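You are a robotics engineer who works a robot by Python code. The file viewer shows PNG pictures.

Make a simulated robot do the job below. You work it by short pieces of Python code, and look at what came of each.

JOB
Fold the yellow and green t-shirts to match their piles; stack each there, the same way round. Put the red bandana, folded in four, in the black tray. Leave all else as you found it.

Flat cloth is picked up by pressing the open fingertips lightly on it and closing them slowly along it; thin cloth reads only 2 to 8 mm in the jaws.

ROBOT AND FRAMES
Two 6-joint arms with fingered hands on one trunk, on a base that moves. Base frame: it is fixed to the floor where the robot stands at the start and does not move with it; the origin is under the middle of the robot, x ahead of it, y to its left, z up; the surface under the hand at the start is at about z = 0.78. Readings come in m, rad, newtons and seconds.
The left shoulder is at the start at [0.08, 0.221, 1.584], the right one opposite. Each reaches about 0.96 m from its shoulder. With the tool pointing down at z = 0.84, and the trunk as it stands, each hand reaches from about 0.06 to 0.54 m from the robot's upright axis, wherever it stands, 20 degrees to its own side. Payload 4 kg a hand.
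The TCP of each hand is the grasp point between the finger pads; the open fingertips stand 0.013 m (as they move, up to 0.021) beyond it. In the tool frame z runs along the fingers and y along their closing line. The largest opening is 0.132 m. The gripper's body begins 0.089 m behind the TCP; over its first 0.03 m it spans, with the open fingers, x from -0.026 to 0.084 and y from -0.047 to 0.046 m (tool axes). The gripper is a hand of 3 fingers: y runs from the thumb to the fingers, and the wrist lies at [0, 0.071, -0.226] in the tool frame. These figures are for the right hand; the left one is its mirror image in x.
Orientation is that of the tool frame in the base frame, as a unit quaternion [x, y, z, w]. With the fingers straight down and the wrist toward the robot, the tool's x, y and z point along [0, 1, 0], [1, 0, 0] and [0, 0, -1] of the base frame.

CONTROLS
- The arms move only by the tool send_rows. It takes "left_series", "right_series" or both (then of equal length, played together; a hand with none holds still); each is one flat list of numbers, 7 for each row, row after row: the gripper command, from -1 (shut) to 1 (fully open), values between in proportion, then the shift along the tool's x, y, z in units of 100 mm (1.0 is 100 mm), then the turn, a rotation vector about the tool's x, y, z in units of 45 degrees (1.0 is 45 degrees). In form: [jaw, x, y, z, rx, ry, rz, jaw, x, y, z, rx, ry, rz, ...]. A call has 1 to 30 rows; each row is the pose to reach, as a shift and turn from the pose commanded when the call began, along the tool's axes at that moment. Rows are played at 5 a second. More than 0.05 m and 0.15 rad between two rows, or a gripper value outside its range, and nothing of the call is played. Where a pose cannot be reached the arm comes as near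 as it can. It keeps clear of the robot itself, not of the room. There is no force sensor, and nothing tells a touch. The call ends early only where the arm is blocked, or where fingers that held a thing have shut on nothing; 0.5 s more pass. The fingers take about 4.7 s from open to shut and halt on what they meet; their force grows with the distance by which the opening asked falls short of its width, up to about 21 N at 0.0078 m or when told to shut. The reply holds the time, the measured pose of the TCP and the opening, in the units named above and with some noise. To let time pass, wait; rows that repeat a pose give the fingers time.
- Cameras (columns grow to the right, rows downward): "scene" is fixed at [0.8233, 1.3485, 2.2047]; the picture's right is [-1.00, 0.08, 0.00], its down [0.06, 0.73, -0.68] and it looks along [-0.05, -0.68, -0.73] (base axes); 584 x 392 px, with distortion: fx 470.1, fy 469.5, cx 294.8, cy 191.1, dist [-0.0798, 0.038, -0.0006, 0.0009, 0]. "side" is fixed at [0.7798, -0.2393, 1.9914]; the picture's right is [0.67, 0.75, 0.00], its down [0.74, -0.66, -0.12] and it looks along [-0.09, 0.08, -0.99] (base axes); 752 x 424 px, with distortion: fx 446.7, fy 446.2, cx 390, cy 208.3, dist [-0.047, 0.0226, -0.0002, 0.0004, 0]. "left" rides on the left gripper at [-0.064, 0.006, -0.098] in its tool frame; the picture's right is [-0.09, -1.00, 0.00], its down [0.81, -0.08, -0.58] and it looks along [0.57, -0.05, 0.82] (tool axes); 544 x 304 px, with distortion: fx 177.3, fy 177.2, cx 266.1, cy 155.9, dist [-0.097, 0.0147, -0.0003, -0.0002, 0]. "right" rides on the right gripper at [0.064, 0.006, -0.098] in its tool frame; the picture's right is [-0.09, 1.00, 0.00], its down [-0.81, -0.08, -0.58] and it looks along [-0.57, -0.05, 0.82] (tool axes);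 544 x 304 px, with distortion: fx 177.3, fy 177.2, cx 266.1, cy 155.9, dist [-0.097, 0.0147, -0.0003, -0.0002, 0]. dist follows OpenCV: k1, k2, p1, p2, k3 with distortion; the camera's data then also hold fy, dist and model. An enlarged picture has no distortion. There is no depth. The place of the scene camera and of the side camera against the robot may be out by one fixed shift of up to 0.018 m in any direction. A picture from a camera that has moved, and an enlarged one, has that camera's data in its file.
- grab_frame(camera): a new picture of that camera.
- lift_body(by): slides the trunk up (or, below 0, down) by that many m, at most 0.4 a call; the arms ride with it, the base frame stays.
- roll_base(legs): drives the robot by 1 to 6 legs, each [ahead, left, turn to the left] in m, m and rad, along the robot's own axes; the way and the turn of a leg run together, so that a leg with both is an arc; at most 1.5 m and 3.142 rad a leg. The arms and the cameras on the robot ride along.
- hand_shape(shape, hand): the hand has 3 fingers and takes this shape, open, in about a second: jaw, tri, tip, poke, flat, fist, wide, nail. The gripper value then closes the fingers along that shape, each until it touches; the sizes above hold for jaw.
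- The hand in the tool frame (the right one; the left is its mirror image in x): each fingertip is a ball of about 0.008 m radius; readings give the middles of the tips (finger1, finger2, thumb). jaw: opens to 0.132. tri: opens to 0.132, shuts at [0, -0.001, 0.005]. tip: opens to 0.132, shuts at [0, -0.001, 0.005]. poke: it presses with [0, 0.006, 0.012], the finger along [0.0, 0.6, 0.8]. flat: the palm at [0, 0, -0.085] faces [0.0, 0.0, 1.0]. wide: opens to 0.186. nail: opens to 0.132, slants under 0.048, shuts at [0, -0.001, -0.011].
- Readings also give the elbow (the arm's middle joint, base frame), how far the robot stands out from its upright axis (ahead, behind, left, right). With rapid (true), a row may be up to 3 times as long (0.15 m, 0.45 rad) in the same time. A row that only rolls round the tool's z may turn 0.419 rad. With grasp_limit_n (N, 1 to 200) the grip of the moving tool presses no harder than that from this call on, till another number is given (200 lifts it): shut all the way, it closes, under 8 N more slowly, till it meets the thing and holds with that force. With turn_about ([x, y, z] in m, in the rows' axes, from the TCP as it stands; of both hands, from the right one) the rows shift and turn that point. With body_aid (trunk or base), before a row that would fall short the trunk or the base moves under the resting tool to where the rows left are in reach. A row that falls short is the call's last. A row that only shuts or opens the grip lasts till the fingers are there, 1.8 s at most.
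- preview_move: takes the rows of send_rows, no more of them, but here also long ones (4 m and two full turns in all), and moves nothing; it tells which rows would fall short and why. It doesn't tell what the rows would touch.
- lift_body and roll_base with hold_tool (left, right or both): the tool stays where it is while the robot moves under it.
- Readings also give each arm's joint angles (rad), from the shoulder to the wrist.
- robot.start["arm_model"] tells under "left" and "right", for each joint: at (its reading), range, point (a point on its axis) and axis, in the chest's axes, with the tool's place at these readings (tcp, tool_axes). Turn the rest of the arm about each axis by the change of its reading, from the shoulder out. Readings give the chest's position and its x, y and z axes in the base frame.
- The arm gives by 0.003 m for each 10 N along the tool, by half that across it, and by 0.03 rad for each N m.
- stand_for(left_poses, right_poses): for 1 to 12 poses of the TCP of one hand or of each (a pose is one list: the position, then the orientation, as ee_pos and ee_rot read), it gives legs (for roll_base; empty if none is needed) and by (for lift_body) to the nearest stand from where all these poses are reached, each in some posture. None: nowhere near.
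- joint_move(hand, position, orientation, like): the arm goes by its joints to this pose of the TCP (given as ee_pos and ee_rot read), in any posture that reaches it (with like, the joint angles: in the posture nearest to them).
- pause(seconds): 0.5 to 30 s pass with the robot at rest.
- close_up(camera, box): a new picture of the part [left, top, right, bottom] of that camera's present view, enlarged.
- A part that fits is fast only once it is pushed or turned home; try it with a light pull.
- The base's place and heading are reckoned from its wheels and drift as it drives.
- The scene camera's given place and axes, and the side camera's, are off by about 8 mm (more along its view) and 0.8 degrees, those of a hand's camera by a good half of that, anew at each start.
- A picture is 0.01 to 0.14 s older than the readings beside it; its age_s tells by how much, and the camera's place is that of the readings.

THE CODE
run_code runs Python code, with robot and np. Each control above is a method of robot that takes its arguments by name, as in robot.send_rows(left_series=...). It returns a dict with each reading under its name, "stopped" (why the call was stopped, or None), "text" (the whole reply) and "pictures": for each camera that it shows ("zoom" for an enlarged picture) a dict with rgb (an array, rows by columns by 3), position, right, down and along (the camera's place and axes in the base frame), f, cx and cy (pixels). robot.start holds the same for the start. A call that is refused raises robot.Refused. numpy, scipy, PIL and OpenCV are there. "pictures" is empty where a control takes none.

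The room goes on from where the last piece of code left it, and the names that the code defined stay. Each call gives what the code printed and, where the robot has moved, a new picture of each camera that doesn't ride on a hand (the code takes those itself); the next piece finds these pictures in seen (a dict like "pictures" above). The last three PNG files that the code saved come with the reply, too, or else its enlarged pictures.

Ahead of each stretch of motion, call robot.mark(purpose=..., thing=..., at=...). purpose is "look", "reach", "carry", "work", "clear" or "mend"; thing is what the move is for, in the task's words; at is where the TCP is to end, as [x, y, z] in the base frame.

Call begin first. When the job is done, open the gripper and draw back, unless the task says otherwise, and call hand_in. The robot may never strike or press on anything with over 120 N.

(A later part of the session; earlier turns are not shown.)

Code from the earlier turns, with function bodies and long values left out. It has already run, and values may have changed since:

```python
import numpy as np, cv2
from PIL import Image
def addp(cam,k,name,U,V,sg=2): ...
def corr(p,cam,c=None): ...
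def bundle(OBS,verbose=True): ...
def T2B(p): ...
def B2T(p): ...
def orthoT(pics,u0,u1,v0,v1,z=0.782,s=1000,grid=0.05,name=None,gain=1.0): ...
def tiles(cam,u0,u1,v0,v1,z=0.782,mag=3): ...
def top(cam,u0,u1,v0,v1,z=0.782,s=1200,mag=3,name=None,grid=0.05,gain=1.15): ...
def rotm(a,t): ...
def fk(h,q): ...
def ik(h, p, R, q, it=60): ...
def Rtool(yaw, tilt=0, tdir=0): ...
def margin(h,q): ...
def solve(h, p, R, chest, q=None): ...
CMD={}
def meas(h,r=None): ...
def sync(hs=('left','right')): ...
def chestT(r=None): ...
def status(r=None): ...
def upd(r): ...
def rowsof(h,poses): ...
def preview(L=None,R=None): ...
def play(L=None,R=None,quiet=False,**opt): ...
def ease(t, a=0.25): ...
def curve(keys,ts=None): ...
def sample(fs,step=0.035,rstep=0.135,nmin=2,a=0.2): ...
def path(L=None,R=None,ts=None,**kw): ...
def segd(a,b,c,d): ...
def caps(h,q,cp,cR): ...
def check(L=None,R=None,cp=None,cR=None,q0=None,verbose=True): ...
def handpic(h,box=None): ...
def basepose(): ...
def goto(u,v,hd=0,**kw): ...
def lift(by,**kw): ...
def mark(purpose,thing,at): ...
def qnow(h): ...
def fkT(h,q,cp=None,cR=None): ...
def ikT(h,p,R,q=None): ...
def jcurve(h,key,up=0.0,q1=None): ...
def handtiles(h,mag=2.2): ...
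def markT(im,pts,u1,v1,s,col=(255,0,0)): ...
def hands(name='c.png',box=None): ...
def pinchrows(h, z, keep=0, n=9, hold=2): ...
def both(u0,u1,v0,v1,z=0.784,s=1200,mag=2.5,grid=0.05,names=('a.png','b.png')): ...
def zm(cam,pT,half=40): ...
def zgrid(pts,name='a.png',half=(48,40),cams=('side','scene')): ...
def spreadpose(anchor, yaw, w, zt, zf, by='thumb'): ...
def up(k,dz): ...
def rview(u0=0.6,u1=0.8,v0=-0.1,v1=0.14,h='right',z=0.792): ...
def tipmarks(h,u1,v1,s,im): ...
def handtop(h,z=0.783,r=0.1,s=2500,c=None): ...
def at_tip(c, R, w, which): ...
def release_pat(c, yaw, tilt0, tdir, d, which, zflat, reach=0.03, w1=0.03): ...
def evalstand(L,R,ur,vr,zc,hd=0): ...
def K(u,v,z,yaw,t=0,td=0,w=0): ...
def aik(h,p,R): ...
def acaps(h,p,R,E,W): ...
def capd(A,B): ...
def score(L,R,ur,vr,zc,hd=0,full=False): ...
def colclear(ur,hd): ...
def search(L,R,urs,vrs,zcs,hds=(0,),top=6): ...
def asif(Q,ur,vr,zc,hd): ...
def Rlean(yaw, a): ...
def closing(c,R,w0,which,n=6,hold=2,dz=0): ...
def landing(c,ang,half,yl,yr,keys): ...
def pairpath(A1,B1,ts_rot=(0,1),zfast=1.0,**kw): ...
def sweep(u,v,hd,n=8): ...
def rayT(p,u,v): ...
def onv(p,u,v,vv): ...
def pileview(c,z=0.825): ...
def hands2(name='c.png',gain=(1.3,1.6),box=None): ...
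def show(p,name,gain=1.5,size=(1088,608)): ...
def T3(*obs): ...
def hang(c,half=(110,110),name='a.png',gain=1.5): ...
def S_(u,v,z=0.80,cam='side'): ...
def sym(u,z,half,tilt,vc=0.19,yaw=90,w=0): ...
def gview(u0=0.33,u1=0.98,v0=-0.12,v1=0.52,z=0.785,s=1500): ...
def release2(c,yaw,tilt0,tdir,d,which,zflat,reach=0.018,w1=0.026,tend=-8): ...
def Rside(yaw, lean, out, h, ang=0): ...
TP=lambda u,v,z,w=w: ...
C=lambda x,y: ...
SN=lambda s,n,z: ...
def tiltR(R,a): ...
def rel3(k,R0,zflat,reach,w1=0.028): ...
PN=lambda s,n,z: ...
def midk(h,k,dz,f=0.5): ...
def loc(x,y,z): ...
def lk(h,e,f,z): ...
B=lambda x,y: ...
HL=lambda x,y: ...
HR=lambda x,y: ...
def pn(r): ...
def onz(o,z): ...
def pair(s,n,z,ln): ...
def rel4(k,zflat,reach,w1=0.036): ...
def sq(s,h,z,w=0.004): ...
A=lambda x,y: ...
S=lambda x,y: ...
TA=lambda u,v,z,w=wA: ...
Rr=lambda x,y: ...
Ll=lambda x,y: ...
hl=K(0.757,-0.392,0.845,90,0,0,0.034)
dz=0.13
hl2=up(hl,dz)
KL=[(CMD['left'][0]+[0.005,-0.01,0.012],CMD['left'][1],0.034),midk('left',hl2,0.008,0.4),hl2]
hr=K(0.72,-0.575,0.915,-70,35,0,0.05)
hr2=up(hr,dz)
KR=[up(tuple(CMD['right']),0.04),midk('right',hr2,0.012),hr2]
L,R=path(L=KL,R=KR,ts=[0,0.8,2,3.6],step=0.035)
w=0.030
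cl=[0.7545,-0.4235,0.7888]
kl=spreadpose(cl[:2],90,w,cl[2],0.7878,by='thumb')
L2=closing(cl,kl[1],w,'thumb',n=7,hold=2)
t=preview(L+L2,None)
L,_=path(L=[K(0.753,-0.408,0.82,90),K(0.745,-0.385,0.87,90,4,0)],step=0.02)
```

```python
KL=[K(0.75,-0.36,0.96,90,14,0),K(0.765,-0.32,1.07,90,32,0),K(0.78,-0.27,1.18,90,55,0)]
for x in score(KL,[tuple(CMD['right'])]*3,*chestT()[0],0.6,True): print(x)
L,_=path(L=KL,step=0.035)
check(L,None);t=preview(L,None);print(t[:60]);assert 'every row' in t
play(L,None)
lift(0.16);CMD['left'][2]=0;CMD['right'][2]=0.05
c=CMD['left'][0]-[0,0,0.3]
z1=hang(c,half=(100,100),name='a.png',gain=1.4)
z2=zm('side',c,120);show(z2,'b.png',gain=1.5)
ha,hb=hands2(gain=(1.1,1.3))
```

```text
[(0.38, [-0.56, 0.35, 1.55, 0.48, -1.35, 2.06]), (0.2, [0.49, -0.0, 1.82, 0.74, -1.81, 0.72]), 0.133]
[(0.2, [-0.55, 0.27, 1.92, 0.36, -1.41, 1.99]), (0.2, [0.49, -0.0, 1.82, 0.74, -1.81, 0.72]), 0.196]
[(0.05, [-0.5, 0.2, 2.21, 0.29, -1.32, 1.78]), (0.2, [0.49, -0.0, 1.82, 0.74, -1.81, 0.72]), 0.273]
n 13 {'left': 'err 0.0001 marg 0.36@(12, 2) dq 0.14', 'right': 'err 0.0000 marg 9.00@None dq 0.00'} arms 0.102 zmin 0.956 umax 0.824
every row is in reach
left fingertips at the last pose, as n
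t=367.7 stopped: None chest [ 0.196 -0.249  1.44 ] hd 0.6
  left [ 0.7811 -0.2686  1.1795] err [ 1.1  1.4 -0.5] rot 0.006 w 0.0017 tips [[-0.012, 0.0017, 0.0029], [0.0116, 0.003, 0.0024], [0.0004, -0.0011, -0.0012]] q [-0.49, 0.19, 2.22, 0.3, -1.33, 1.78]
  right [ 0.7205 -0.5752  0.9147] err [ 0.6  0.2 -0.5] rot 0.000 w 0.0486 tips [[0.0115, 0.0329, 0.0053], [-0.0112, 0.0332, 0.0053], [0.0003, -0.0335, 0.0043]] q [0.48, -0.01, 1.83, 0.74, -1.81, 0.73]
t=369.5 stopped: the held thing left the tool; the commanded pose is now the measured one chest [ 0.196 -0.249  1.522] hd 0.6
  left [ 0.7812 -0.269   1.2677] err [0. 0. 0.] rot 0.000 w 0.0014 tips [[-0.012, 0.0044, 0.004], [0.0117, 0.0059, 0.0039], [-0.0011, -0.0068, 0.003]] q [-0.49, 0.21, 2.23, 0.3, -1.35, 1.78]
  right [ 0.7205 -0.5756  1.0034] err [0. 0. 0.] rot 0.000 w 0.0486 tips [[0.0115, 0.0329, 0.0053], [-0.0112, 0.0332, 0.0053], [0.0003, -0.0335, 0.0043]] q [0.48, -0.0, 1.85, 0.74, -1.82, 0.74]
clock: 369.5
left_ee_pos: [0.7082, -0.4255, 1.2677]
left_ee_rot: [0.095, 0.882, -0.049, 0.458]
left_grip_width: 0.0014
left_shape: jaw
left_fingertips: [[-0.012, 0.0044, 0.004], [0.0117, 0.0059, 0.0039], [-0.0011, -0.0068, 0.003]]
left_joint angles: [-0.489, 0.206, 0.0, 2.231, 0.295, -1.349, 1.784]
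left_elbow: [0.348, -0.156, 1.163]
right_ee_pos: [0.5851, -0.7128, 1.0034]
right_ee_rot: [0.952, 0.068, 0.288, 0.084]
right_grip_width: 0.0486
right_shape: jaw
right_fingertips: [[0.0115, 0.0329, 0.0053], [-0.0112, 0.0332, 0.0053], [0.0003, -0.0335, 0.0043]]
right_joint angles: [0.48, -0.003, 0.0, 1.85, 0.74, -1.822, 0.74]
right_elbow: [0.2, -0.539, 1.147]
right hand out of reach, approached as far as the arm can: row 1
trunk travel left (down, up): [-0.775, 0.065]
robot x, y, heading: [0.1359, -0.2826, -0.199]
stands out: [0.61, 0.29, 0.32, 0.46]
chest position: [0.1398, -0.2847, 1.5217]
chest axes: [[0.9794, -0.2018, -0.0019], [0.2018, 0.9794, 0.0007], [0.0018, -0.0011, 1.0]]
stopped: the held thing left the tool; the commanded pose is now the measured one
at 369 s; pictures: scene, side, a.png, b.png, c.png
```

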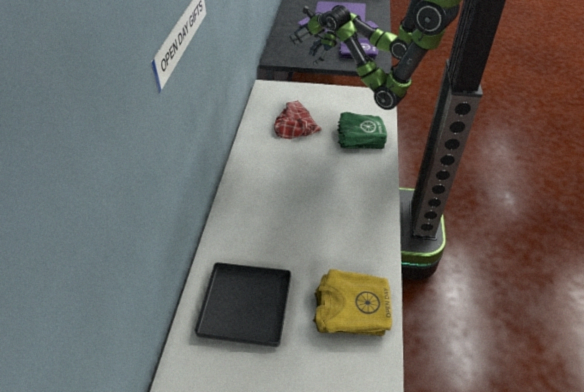

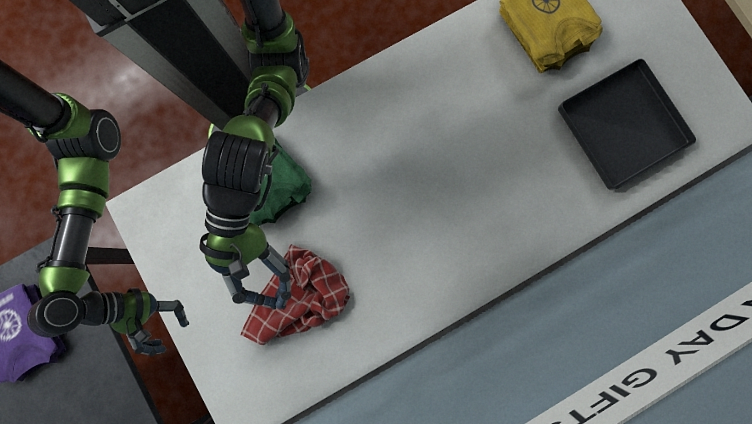

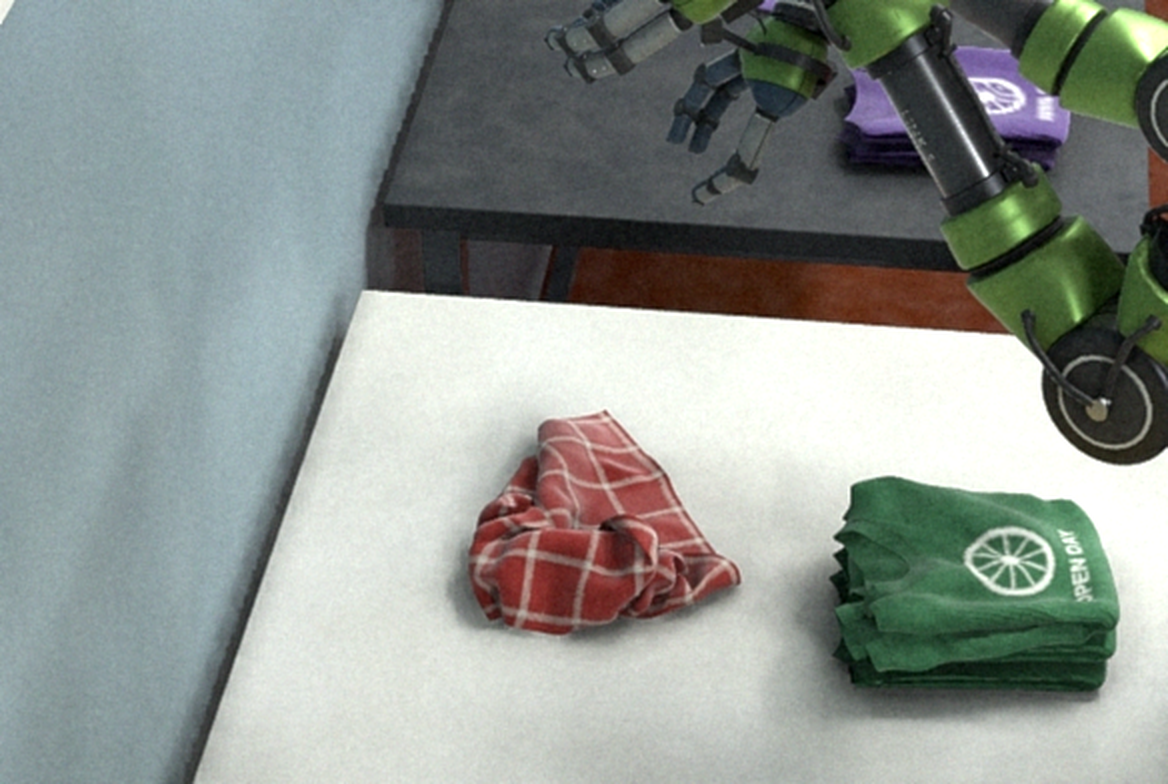

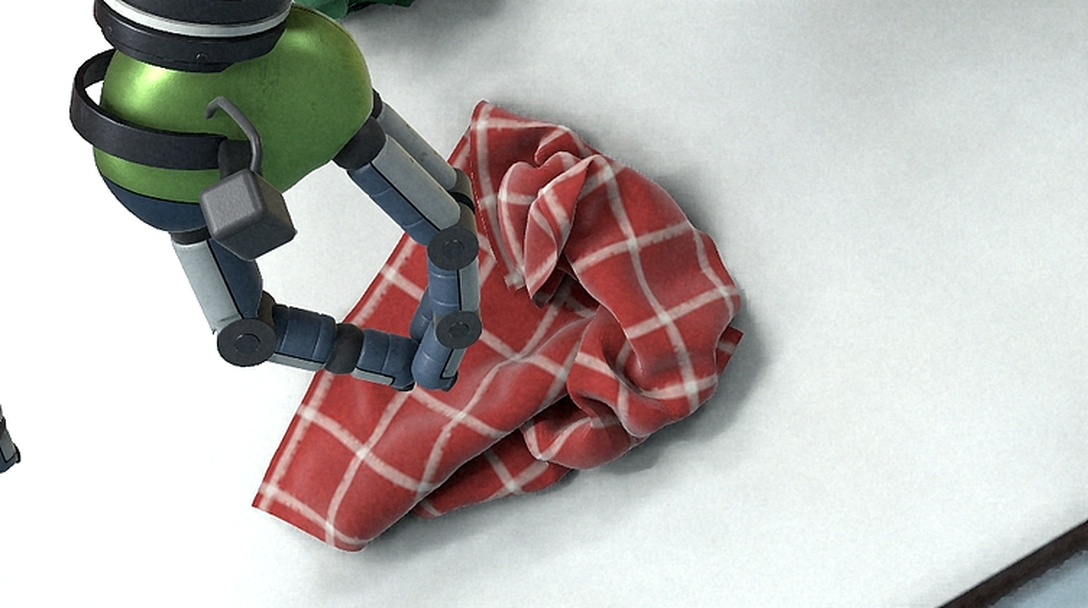

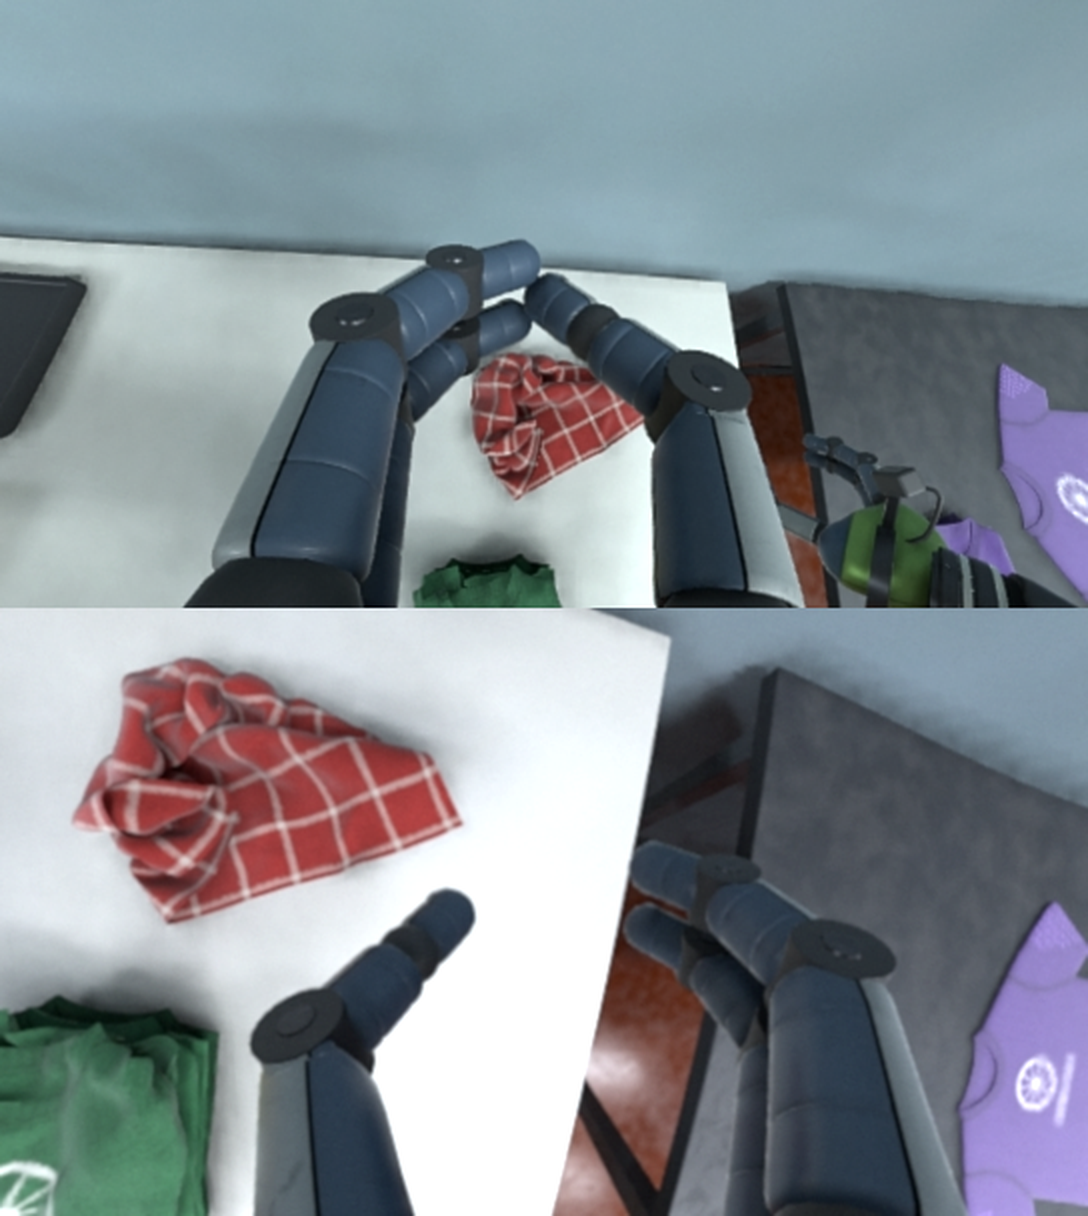

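```python
zs=zm('scene',[0.79,-0.33,0.80],half=30);show(zs,'a.png',gain=1.5,size=(1168,784))
top('side',0.62,0.94,-0.56,-0.14,z=0.785,s=2700,mag=5,name='b.png',grid=0.02,gain=1.5)
hb=handpic('right',[20,10,250,170]);show(hb,'c.png',gain=1.4,size=(1088,614))
```

```text
at 369 s; pictures: a.png, b.png, c.png
```

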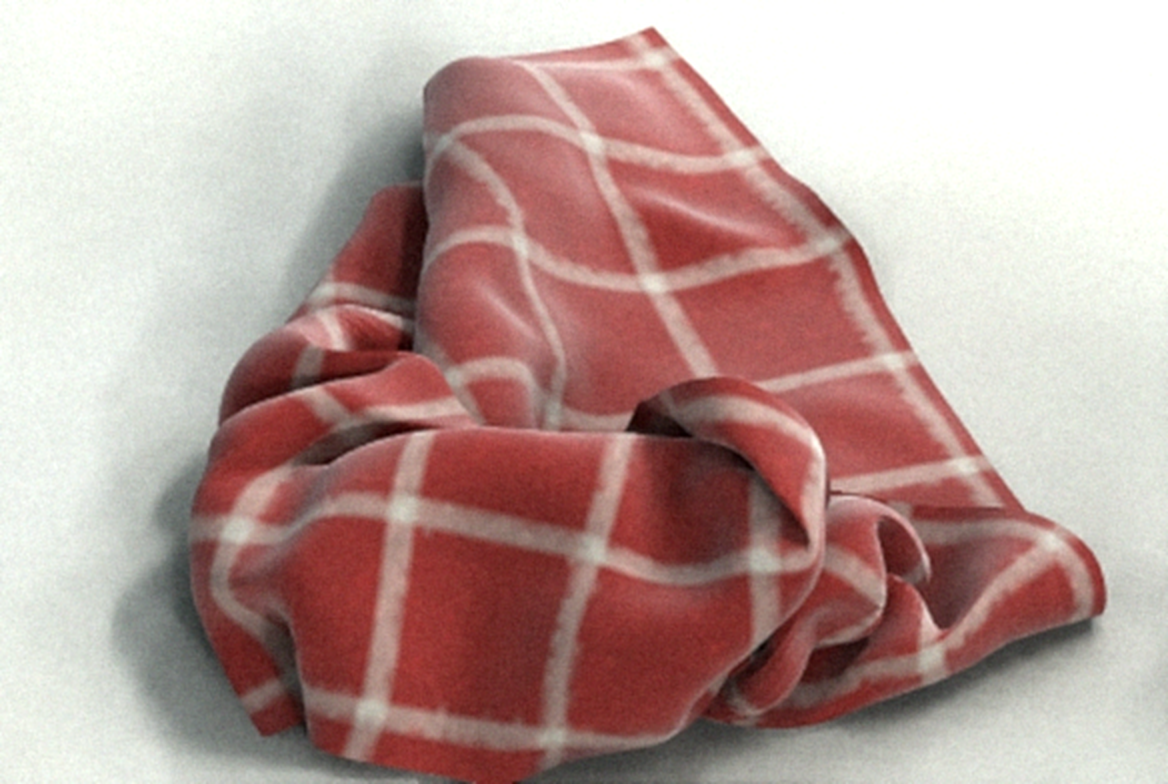

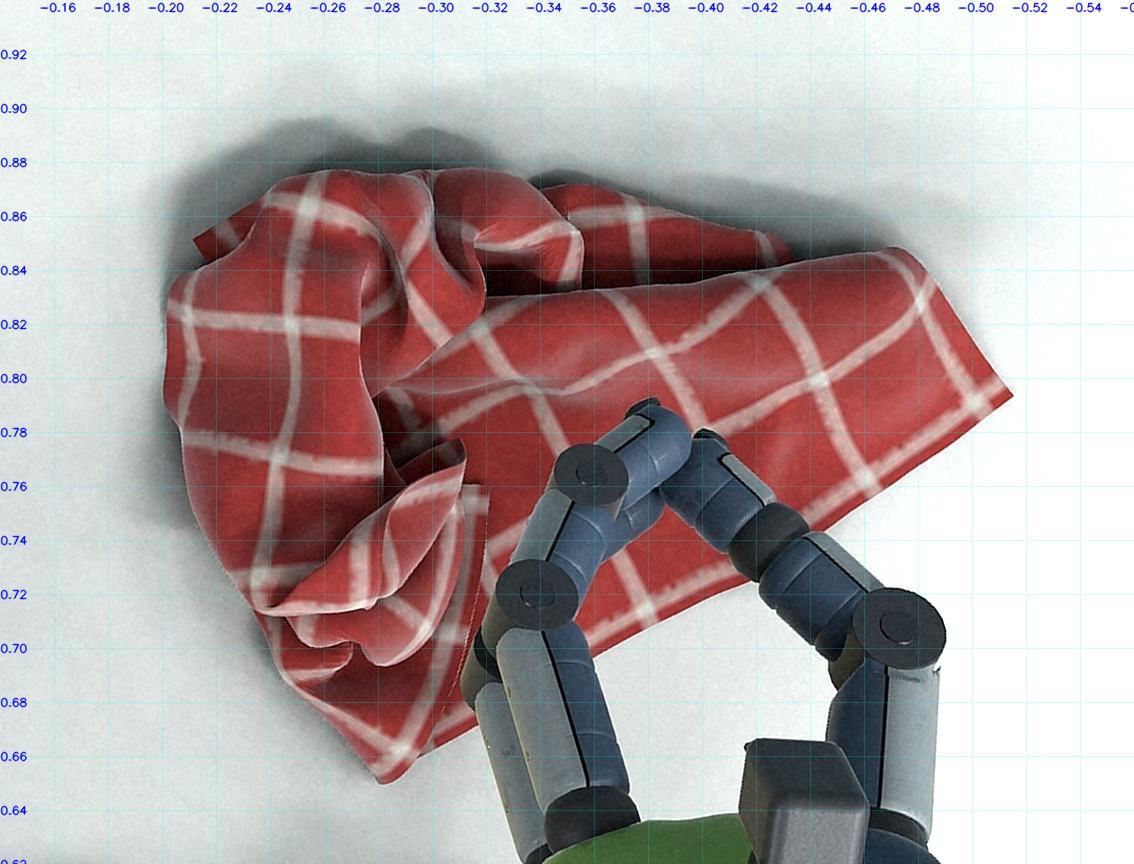

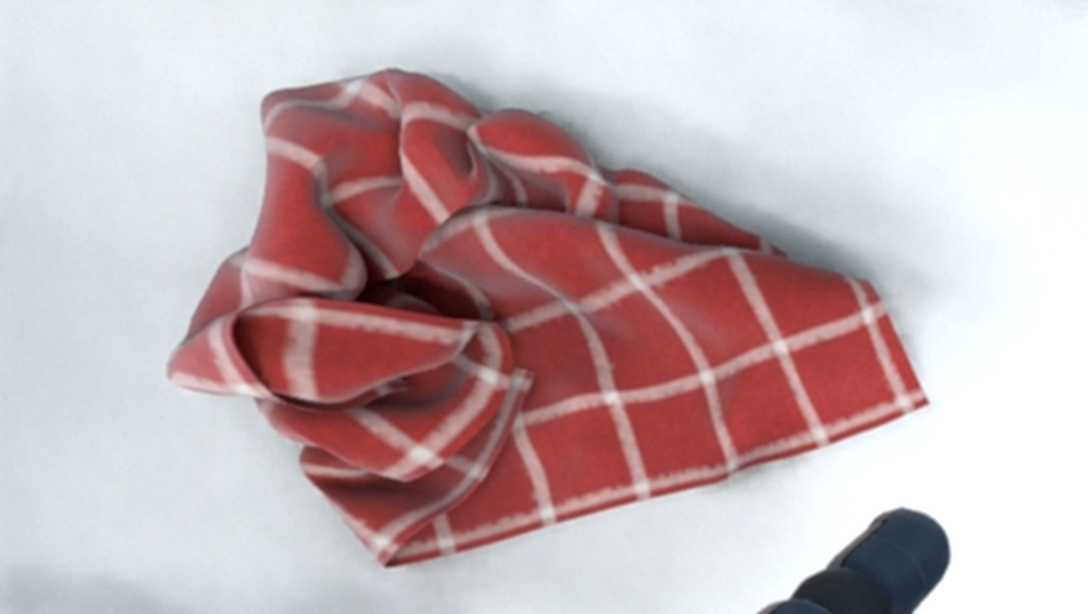

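```python
sync();CMD['left'][2]=0.0014;CMD['right'][2]=0.0486
dz=0.072
hr=K(0.799,-0.492,0.84,-98,0,0,0.047);hl=K(0.66,-0.04,1.02,100,35,-20,0.05)
print(score([hl,hl],[hr,up(hr,-0.048)],*chestT()[0][:2],1.522-dz,0.6,True))
hl2=up(hl,dz);hr2=up(hr,dz)
L,R=path(L=[midk('left',hl2,0.01),hl2],R=[midk('right',hr2,0.012),hr2],ts=[0,1,2],step=0.04)
check(L,R);t=preview(L,R);print(t[:100]);assert 'every row' in t
mark('mend','red bandana: take it again by the corner that lies flat',[0.799,-0.492,0.793])
play(L,R)
lift(-dz);CMD['left'][2]=0.05;CMD['right'][2]=0.047
Image.fromarray(np.clip(handtop('right',z=0.782,r=0.08,s=5000,c=[0.79,-0.48,0.8])*1.2,0,255).astype(np.uint8)).save('a.png')
hands2(gain=(1.1,1.3))
```

```text
[[(0.05, [0.34, -0.23, 2.23, 1.07, -1.59, 1.46]), (0.41, [0.19, 0.41, 1.1, 0.7, -1.56, 1.5]), 0.322], [(0.05, [0.34, -0.23, 2.23, 1.07, -1.59, 1.46]), (0.3, [0.19, 0.45, 0.89, 0.71, -1.43, 1.39]), 0.322]]
n 11 {'left': 'err 0.0001 marg 0.21@(5, 2) dq 0.11', 'right': 'err 0.0001 marg 0.19@(0, 4) dq 0.12'} arms 0.276 zmin 0.992 umax 0.885
every row is in reach
left fingertips at the last pose, as now bent (base frame): [[0.65, -0.172, 1.
t=373.0 stopped: None chest [ 0.196 -0.249  1.522] hd 0.6
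  left [ 0.6596 -0.0398  1.0923] err [-0.4  0.2  0.3] rot 0.003 w 0.0481 tips [[-0.0118, 0.0329, 0.0065], [0.0117, 0.0331, 0.005], [-0.0003, -0.0333, 0.0047]] q [0.36, -0.23, 2.24, 1.08, -1.61, 1.45]
  right [ 0.7983 -0.493   0.9121] err [-0.7 -1.   0.1] rot 0.003 w 0.0469 tips [[0.0117, 0.0325, 0.0054], [-0.0115, 0.0321, 0.0047], [-0.0002, -0.0328, 0.0054]] q [0.19, 0.4, 1.13, 0.7, -1.56, 1.51]
t=374.5 stopped: None chest [ 0.196 -0.249  1.45 ] hd 0.6
  left [ 0.66   -0.0398  1.0212] err [0. 0. 0.] rot 0.000 w 0.0481 tips [[-0.0118, 0.0329, 0.0065], [0.0117, 0.0331, 0.005], [-0.0003, -0.0333, 0.0047]] q [0.36, -0.23, 2.24, 1.08, -1.61, 1.45]
  right [ 0.7986 -0.4929  0.8402] err [0. 0. 0.] rot 0.000 w 0.0469 tips [[0.0117, 0.0325, 0.0054], [-0.0115, 0.0321, 0.0047], [-0.0002, -0.0328, 0.0054]] q [0.19, 0.4, 1.13, 0.7, -1.56, 1.51]
at 374 s; pictures: scene, side, a.png, c.png
```

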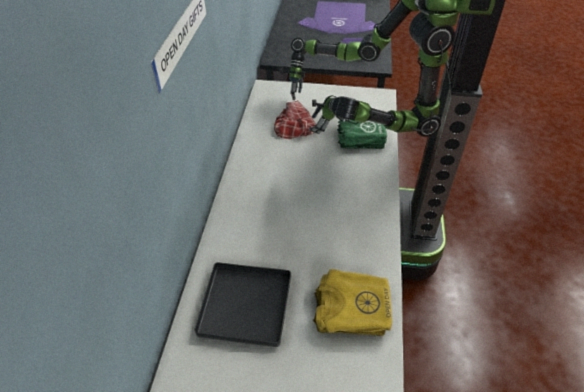

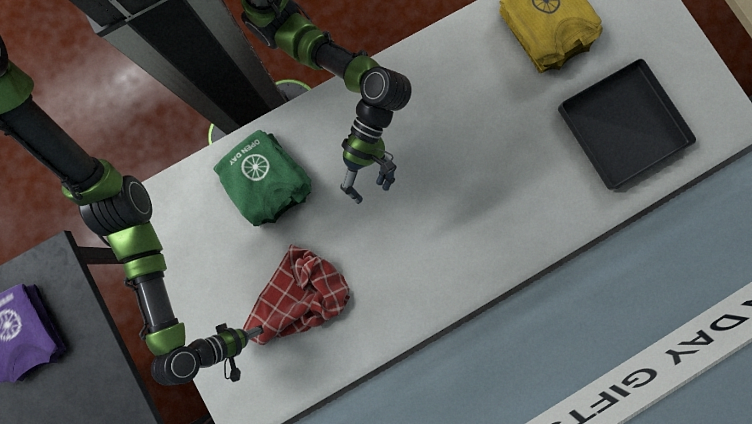

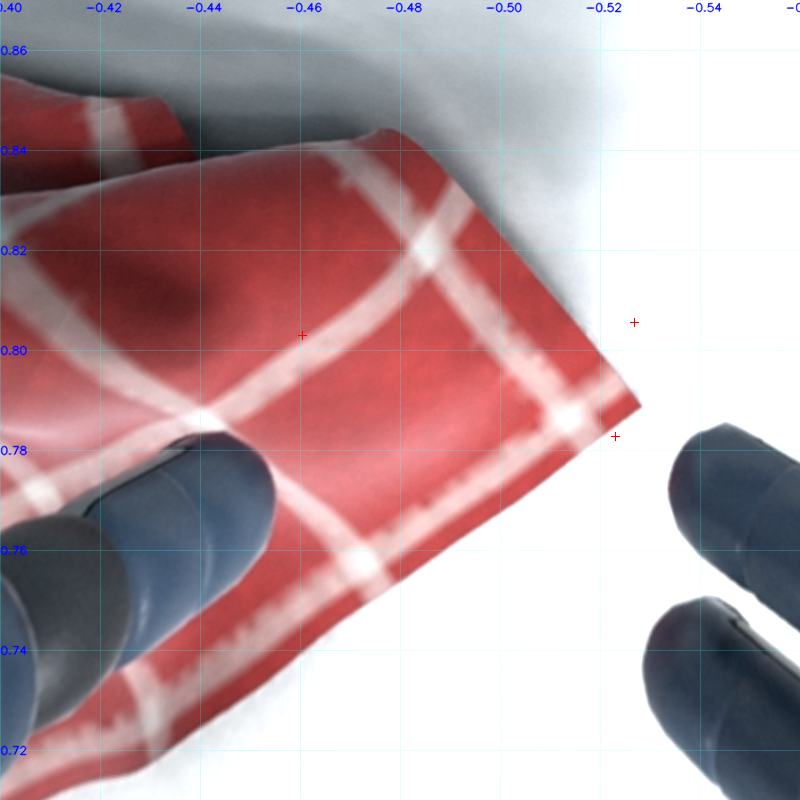

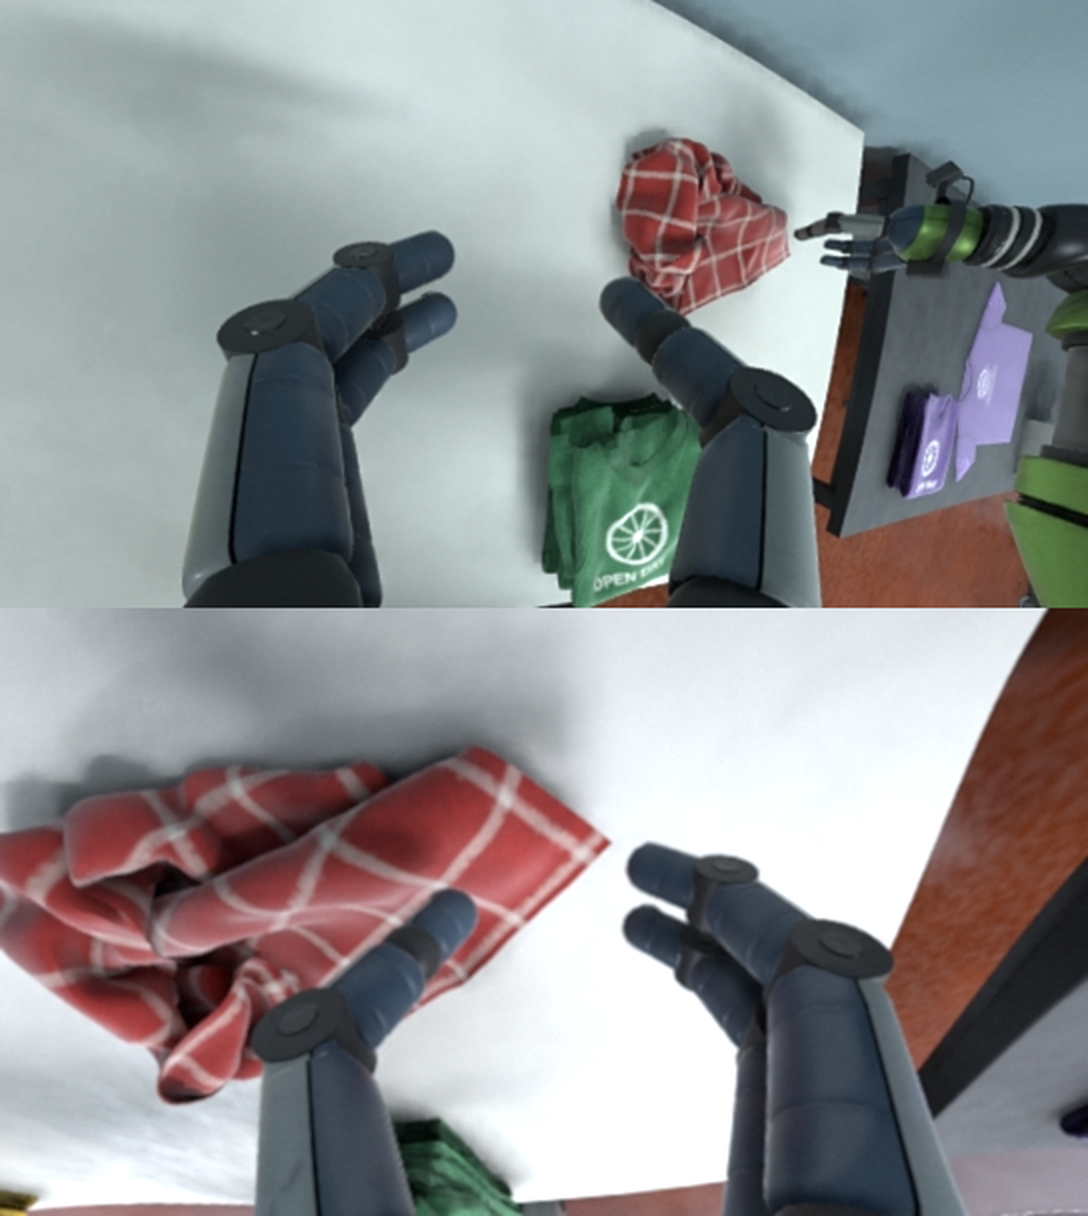

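```python
w=0.038
dg=np.array([0.085,0.996]);Dc=np.array([0.789,-0.528])
fc=Dc+0.0155*dg
kr=spreadpose(fc,-94.9,w,0.7873,0.7873,by='fingers');print(kr[0],[(kr[0]+kr[1]@o).round(4) for o in([-0.012,w/2+0.008,0.005],[0.012,w/2+0.008,0.005],[0,-w/2-0.0088,0.0036])])
_,R=path(R=[up(kr,0.018),kr],step=0.014,nmin=5);R+=[kr]
R2=[(kr[0]-[0,0,0.0012*i/10],kr[1],w*(1-i/10)) for i in range(1,11)];R2+=[R2[-1]]*2
check(None,R+R2);t=preview(None,R+R2);assert 'every row' in t
play(None,R);play(None,R2)
p=CMD['right'][0]
_,R=path(R=[(p+[0,0.002,0.02],kr[1],0),(p+[0,0.012,0.055],kr[1],0)],step=0.014)
play(None,R)
hb=handpic('right',[180,80,360,200]);show(hb,'a.png',gain=1.5,size=(1088,614))
ha=handpic('left',[330,70,470,170]);show(ha,'b.png',gain=1.3,size=(1088,614))
show(zm('scene',p+[0,0,0.03],half=20),'c.png',gain=1.6,size=(1168,784))
```

```text
[ 0.79263669 -0.48550988  0.79176026] [array([ 0.7784, -0.5115,  0.7876]), array([ 0.8023, -0.5136,  0.7876]), array([ 0.795 , -0.4579,  0.7873])]
n 18 {'left': 'err 0.0000 marg 9.00@None dq 0.00', 'right': 'err 0.0002 marg 0.46@(0, 4) dq 0.06'} arms 0.321 zmin 0.871 umax 0.883
t=376.3 stopped: None chest [ 0.195 -0.248  1.451] hd 0.6
  left [ 0.6593 -0.039   1.0205] err [-0.7  0.9 -0.7] rot 0.000 w 0.0481 tips [[-0.0118, 0.0329, 0.0065], [0.0117, 0.0331, 0.005], [-0.0003, -0.0333, 0.0047]] q [0.36, -0.23, 2.23, 1.08, -1.61, 1.45]
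  right [ 0.7928 -0.4851  0.7947] err [0.1 0.4 2.9] rot 0.004 w 0.0369 tips [[0.0118, 0.0255, 0.0045], [-0.0121, 0.0268, 0.005], [0.0009, -0.0253, 0.0025]] q [0.16, 0.43, 0.95, 0.67, -1.47, 1.4]
t=379.0 stopped: None chest [ 0.196 -0.248  1.451] hd 0.6
  left [ 0.6595 -0.039   1.0205] err [-0.5  0.8 -0.7] rot 0.000 w 0.0481 tips [[-0.0118, 0.0329, 0.0065], [0.0117, 0.0331, 0.005], [-0.0003, -0.0333, 0.0047]] q [0.36, -0.23, 2.24, 1.08, -1.61, 1.45]
  right [ 0.7927 -0.4856  0.7924] err [ 0.  -0.1  1.8] rot 0.004 w 0.01 tips [[0.012, 0.0081, 0.0022], [-0.0109, 0.0082, 0.0035], [0.0005, -0.0064, 0.0005]] q [0.16, 0.43, 0.95, 0.67, -1.46, 1.4]
t=380.7 stopped: None chest [ 0.196 -0.249  1.451] hd 0.6
  left [ 0.6597 -0.0391  1.0205] err [-0.3  0.8 -0.7] rot 0.000 w 0.0481 tips [[-0.0118, 0.0329, 0.0065], [0.0117, 0.0331, 0.005], [-0.0003, -0.0333, 0.0047]] q [0.36, -0.23, 2.24, 1.08, -1.61, 1.45]
  right [ 0.7927 -0.4732  0.846 ] err [0.1 0.3 0.4] rot 0.002 w 0.0095 tips [[0.012, 0.0081, 0.0022], [-0.0109, 0.0082, 0.0035], [0.0005, -0.0064, 0.0005]] q [0.14, 0.38, 1.18, 0.66, -1.59, 1.53]
at 381 s; pictures: scene, side, a.png, b.png, c.png
```

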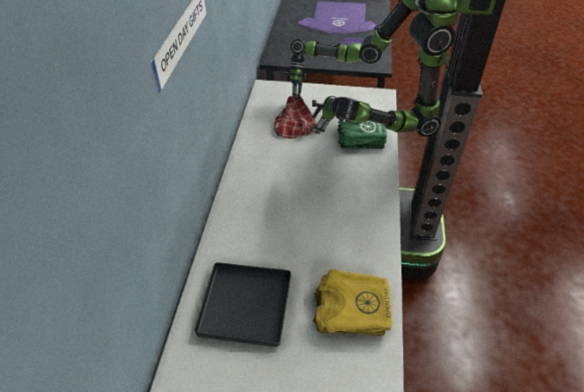

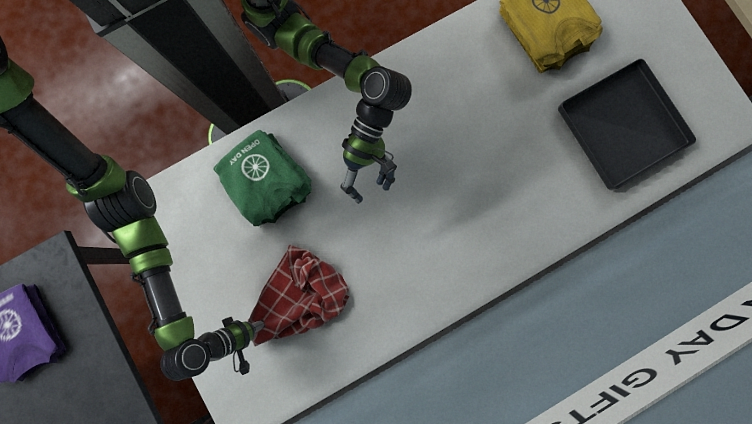

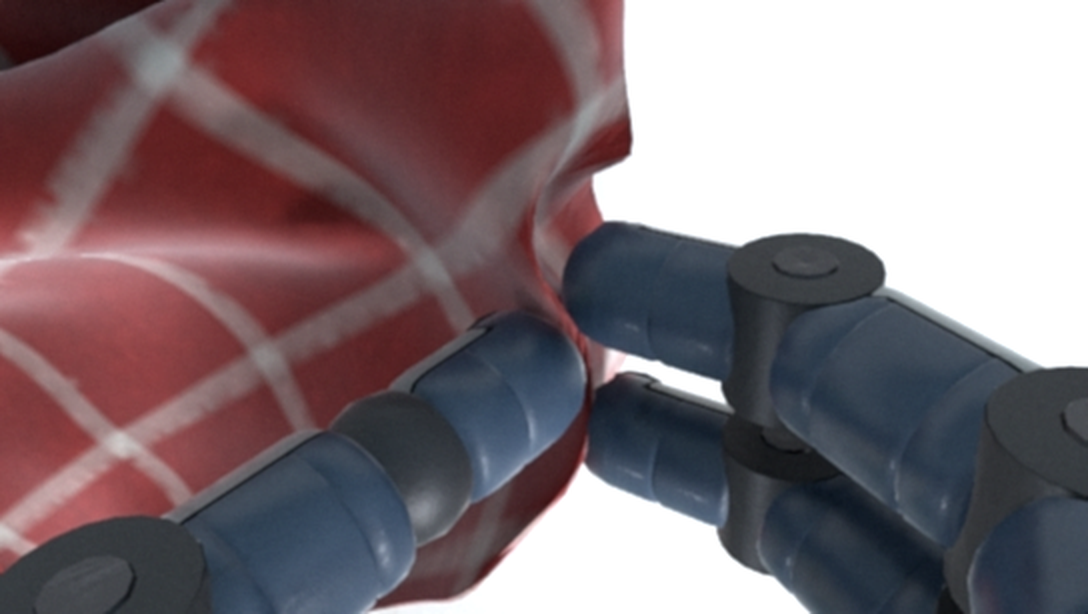

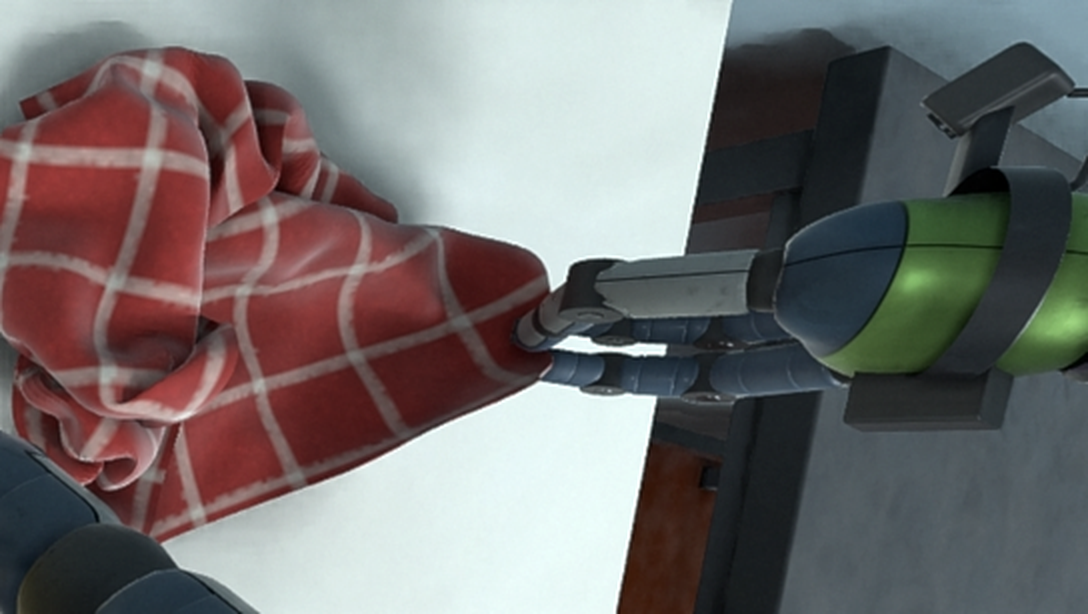

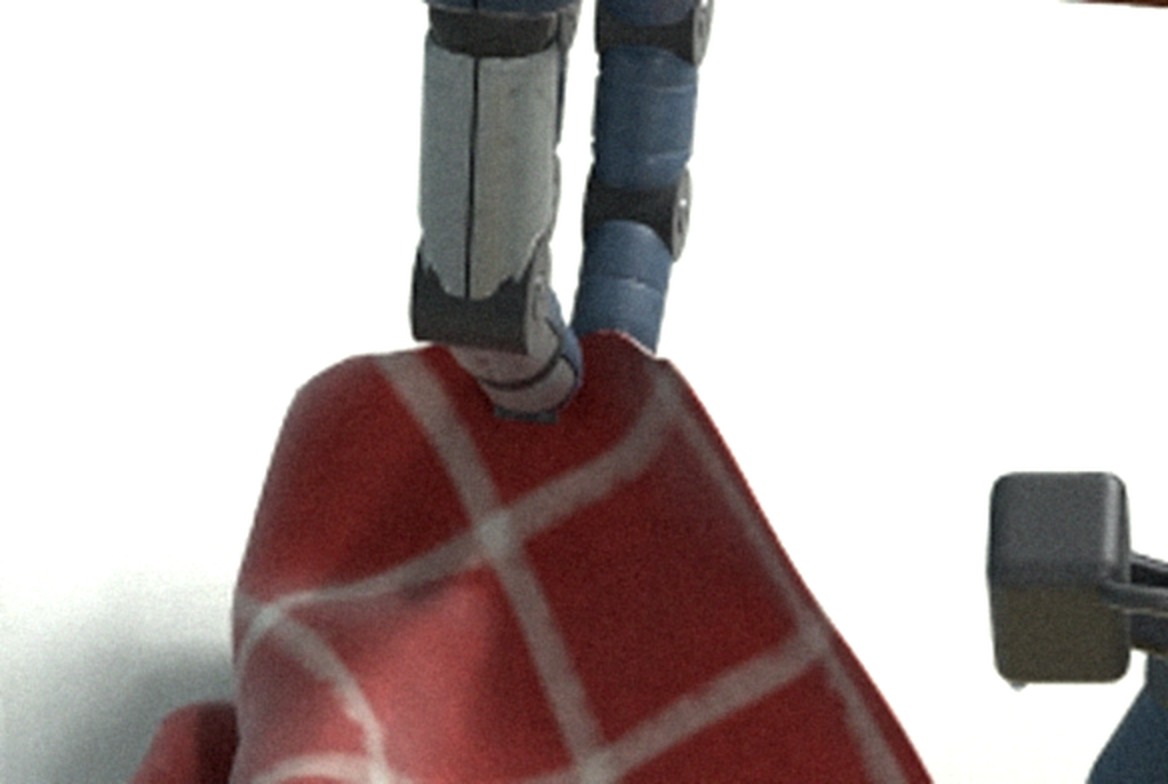

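```python
KR=[K(0.788,-0.44,0.95,-95,14,0),K(0.785,-0.385,1.07,-95,34,0),K(0.785,-0.335,1.185,-95,56,0)]
for x in score([tuple(CMD['left'])]*3,KR,*chestT()[0],0.6,True): print(x)
_,R=path(R=KR,step=0.03)
check(None,R);t=preview(None,R);print(t[:60]);assert 'every row' in t
mark('work','red bandana: lift it by a corner so that it hangs out',[0.785,-0.335,1.31])
ok=play(None,R)
if ok:
    lift(0.125);CMD['left'][2]=0.05;CMD['right'][2]=0
c=CMD['right'][0]-[0,0,0.28]
z1=hang(c,half=(95,95),name='a.png',gain=1.4)
z2=zm('side',c,110);show(z2,'b.png',gain=1.5)
ha,hb=hands2(gain=(1.1,1.3))
```

```text
[(0.04, [0.34, -0.22, 2.23, 1.07, -1.6, 1.46]), (0.32, [0.11, 0.22, 1.67, 0.72, -1.64, 1.62]), 0.322]
[(0.04, [0.34, -0.22, 2.23, 1.07, -1.6, 1.46]), (0.12, [-0.02, 0.11, 2.08, 0.68, -1.53, 1.68]), 0.291]
[(0.04, [0.34, -0.22, 2.23, 1.07, -1.6, 1.46]), (-0.0, [-0.18, 0.07, 2.32, 0.55, -1.33, 1.64]), 0.253]
n 16 {'left': 'err 0.0000 marg 9.00@None dq 0.00', 'right': 'err 0.0000 marg 0.25@(15, 2) dq 0.13'} arms 0.250 zmin 0.930 umax 0.879
every row is in reach
right fingertips at the last pose, as 
t=384.4 stopped: None chest [ 0.195 -0.248  1.451] hd 0.6
  left [ 0.6598 -0.0387  1.0204] err [-0.2  1.2 -0.8] rot 0.000 w 0.0481 tips [[-0.0118, 0.0329, 0.0065], [0.0117, 0.0331, 0.005], [-0.0003, -0.0333, 0.0047]] q [0.36, -0.23, 2.23, 1.08, -1.61, 1.45]
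  right [ 0.7859 -0.3332  1.185 ] err [ 0.9  1.8 -0. ] rot 0.005 w 0.0095 tips [[0.012, 0.0081, 0.0022], [-0.0109, 0.0082, 0.0035], [0.0005, -0.0064, 0.0005]] q [-0.2, 0.08, 2.33, 0.53, -1.33, 1.66]
t=386.5 stopped: None chest [ 0.195 -0.248  1.575] hd 0.6
  left [ 0.6587 -0.039   1.1445] err [0. 0. 0.] rot 0.000 w 0.0481 tips [[-0.0118, 0.0329, 0.0065], [0.0117, 0.0331, 0.005], [-0.0003, -0.0333, 0.0047]] q [0.36, -0.23, 2.23, 1.08, -1.61, 1.44]
  right [ 0.7855 -0.3334  1.3091] err [0. 0. 0.] rot 0.000 w 0.0095 tips [[0.012, 0.0081, 0.0022], [-0.0109, 0.0082, 0.0035], [0.0005, -0.0064, 0.0005]] q [-0.2, 0.08, 2.32, 0.53, -1.32, 1.66]
at 388 s; pictures: scene, side, a.png, b.png, c.png
```

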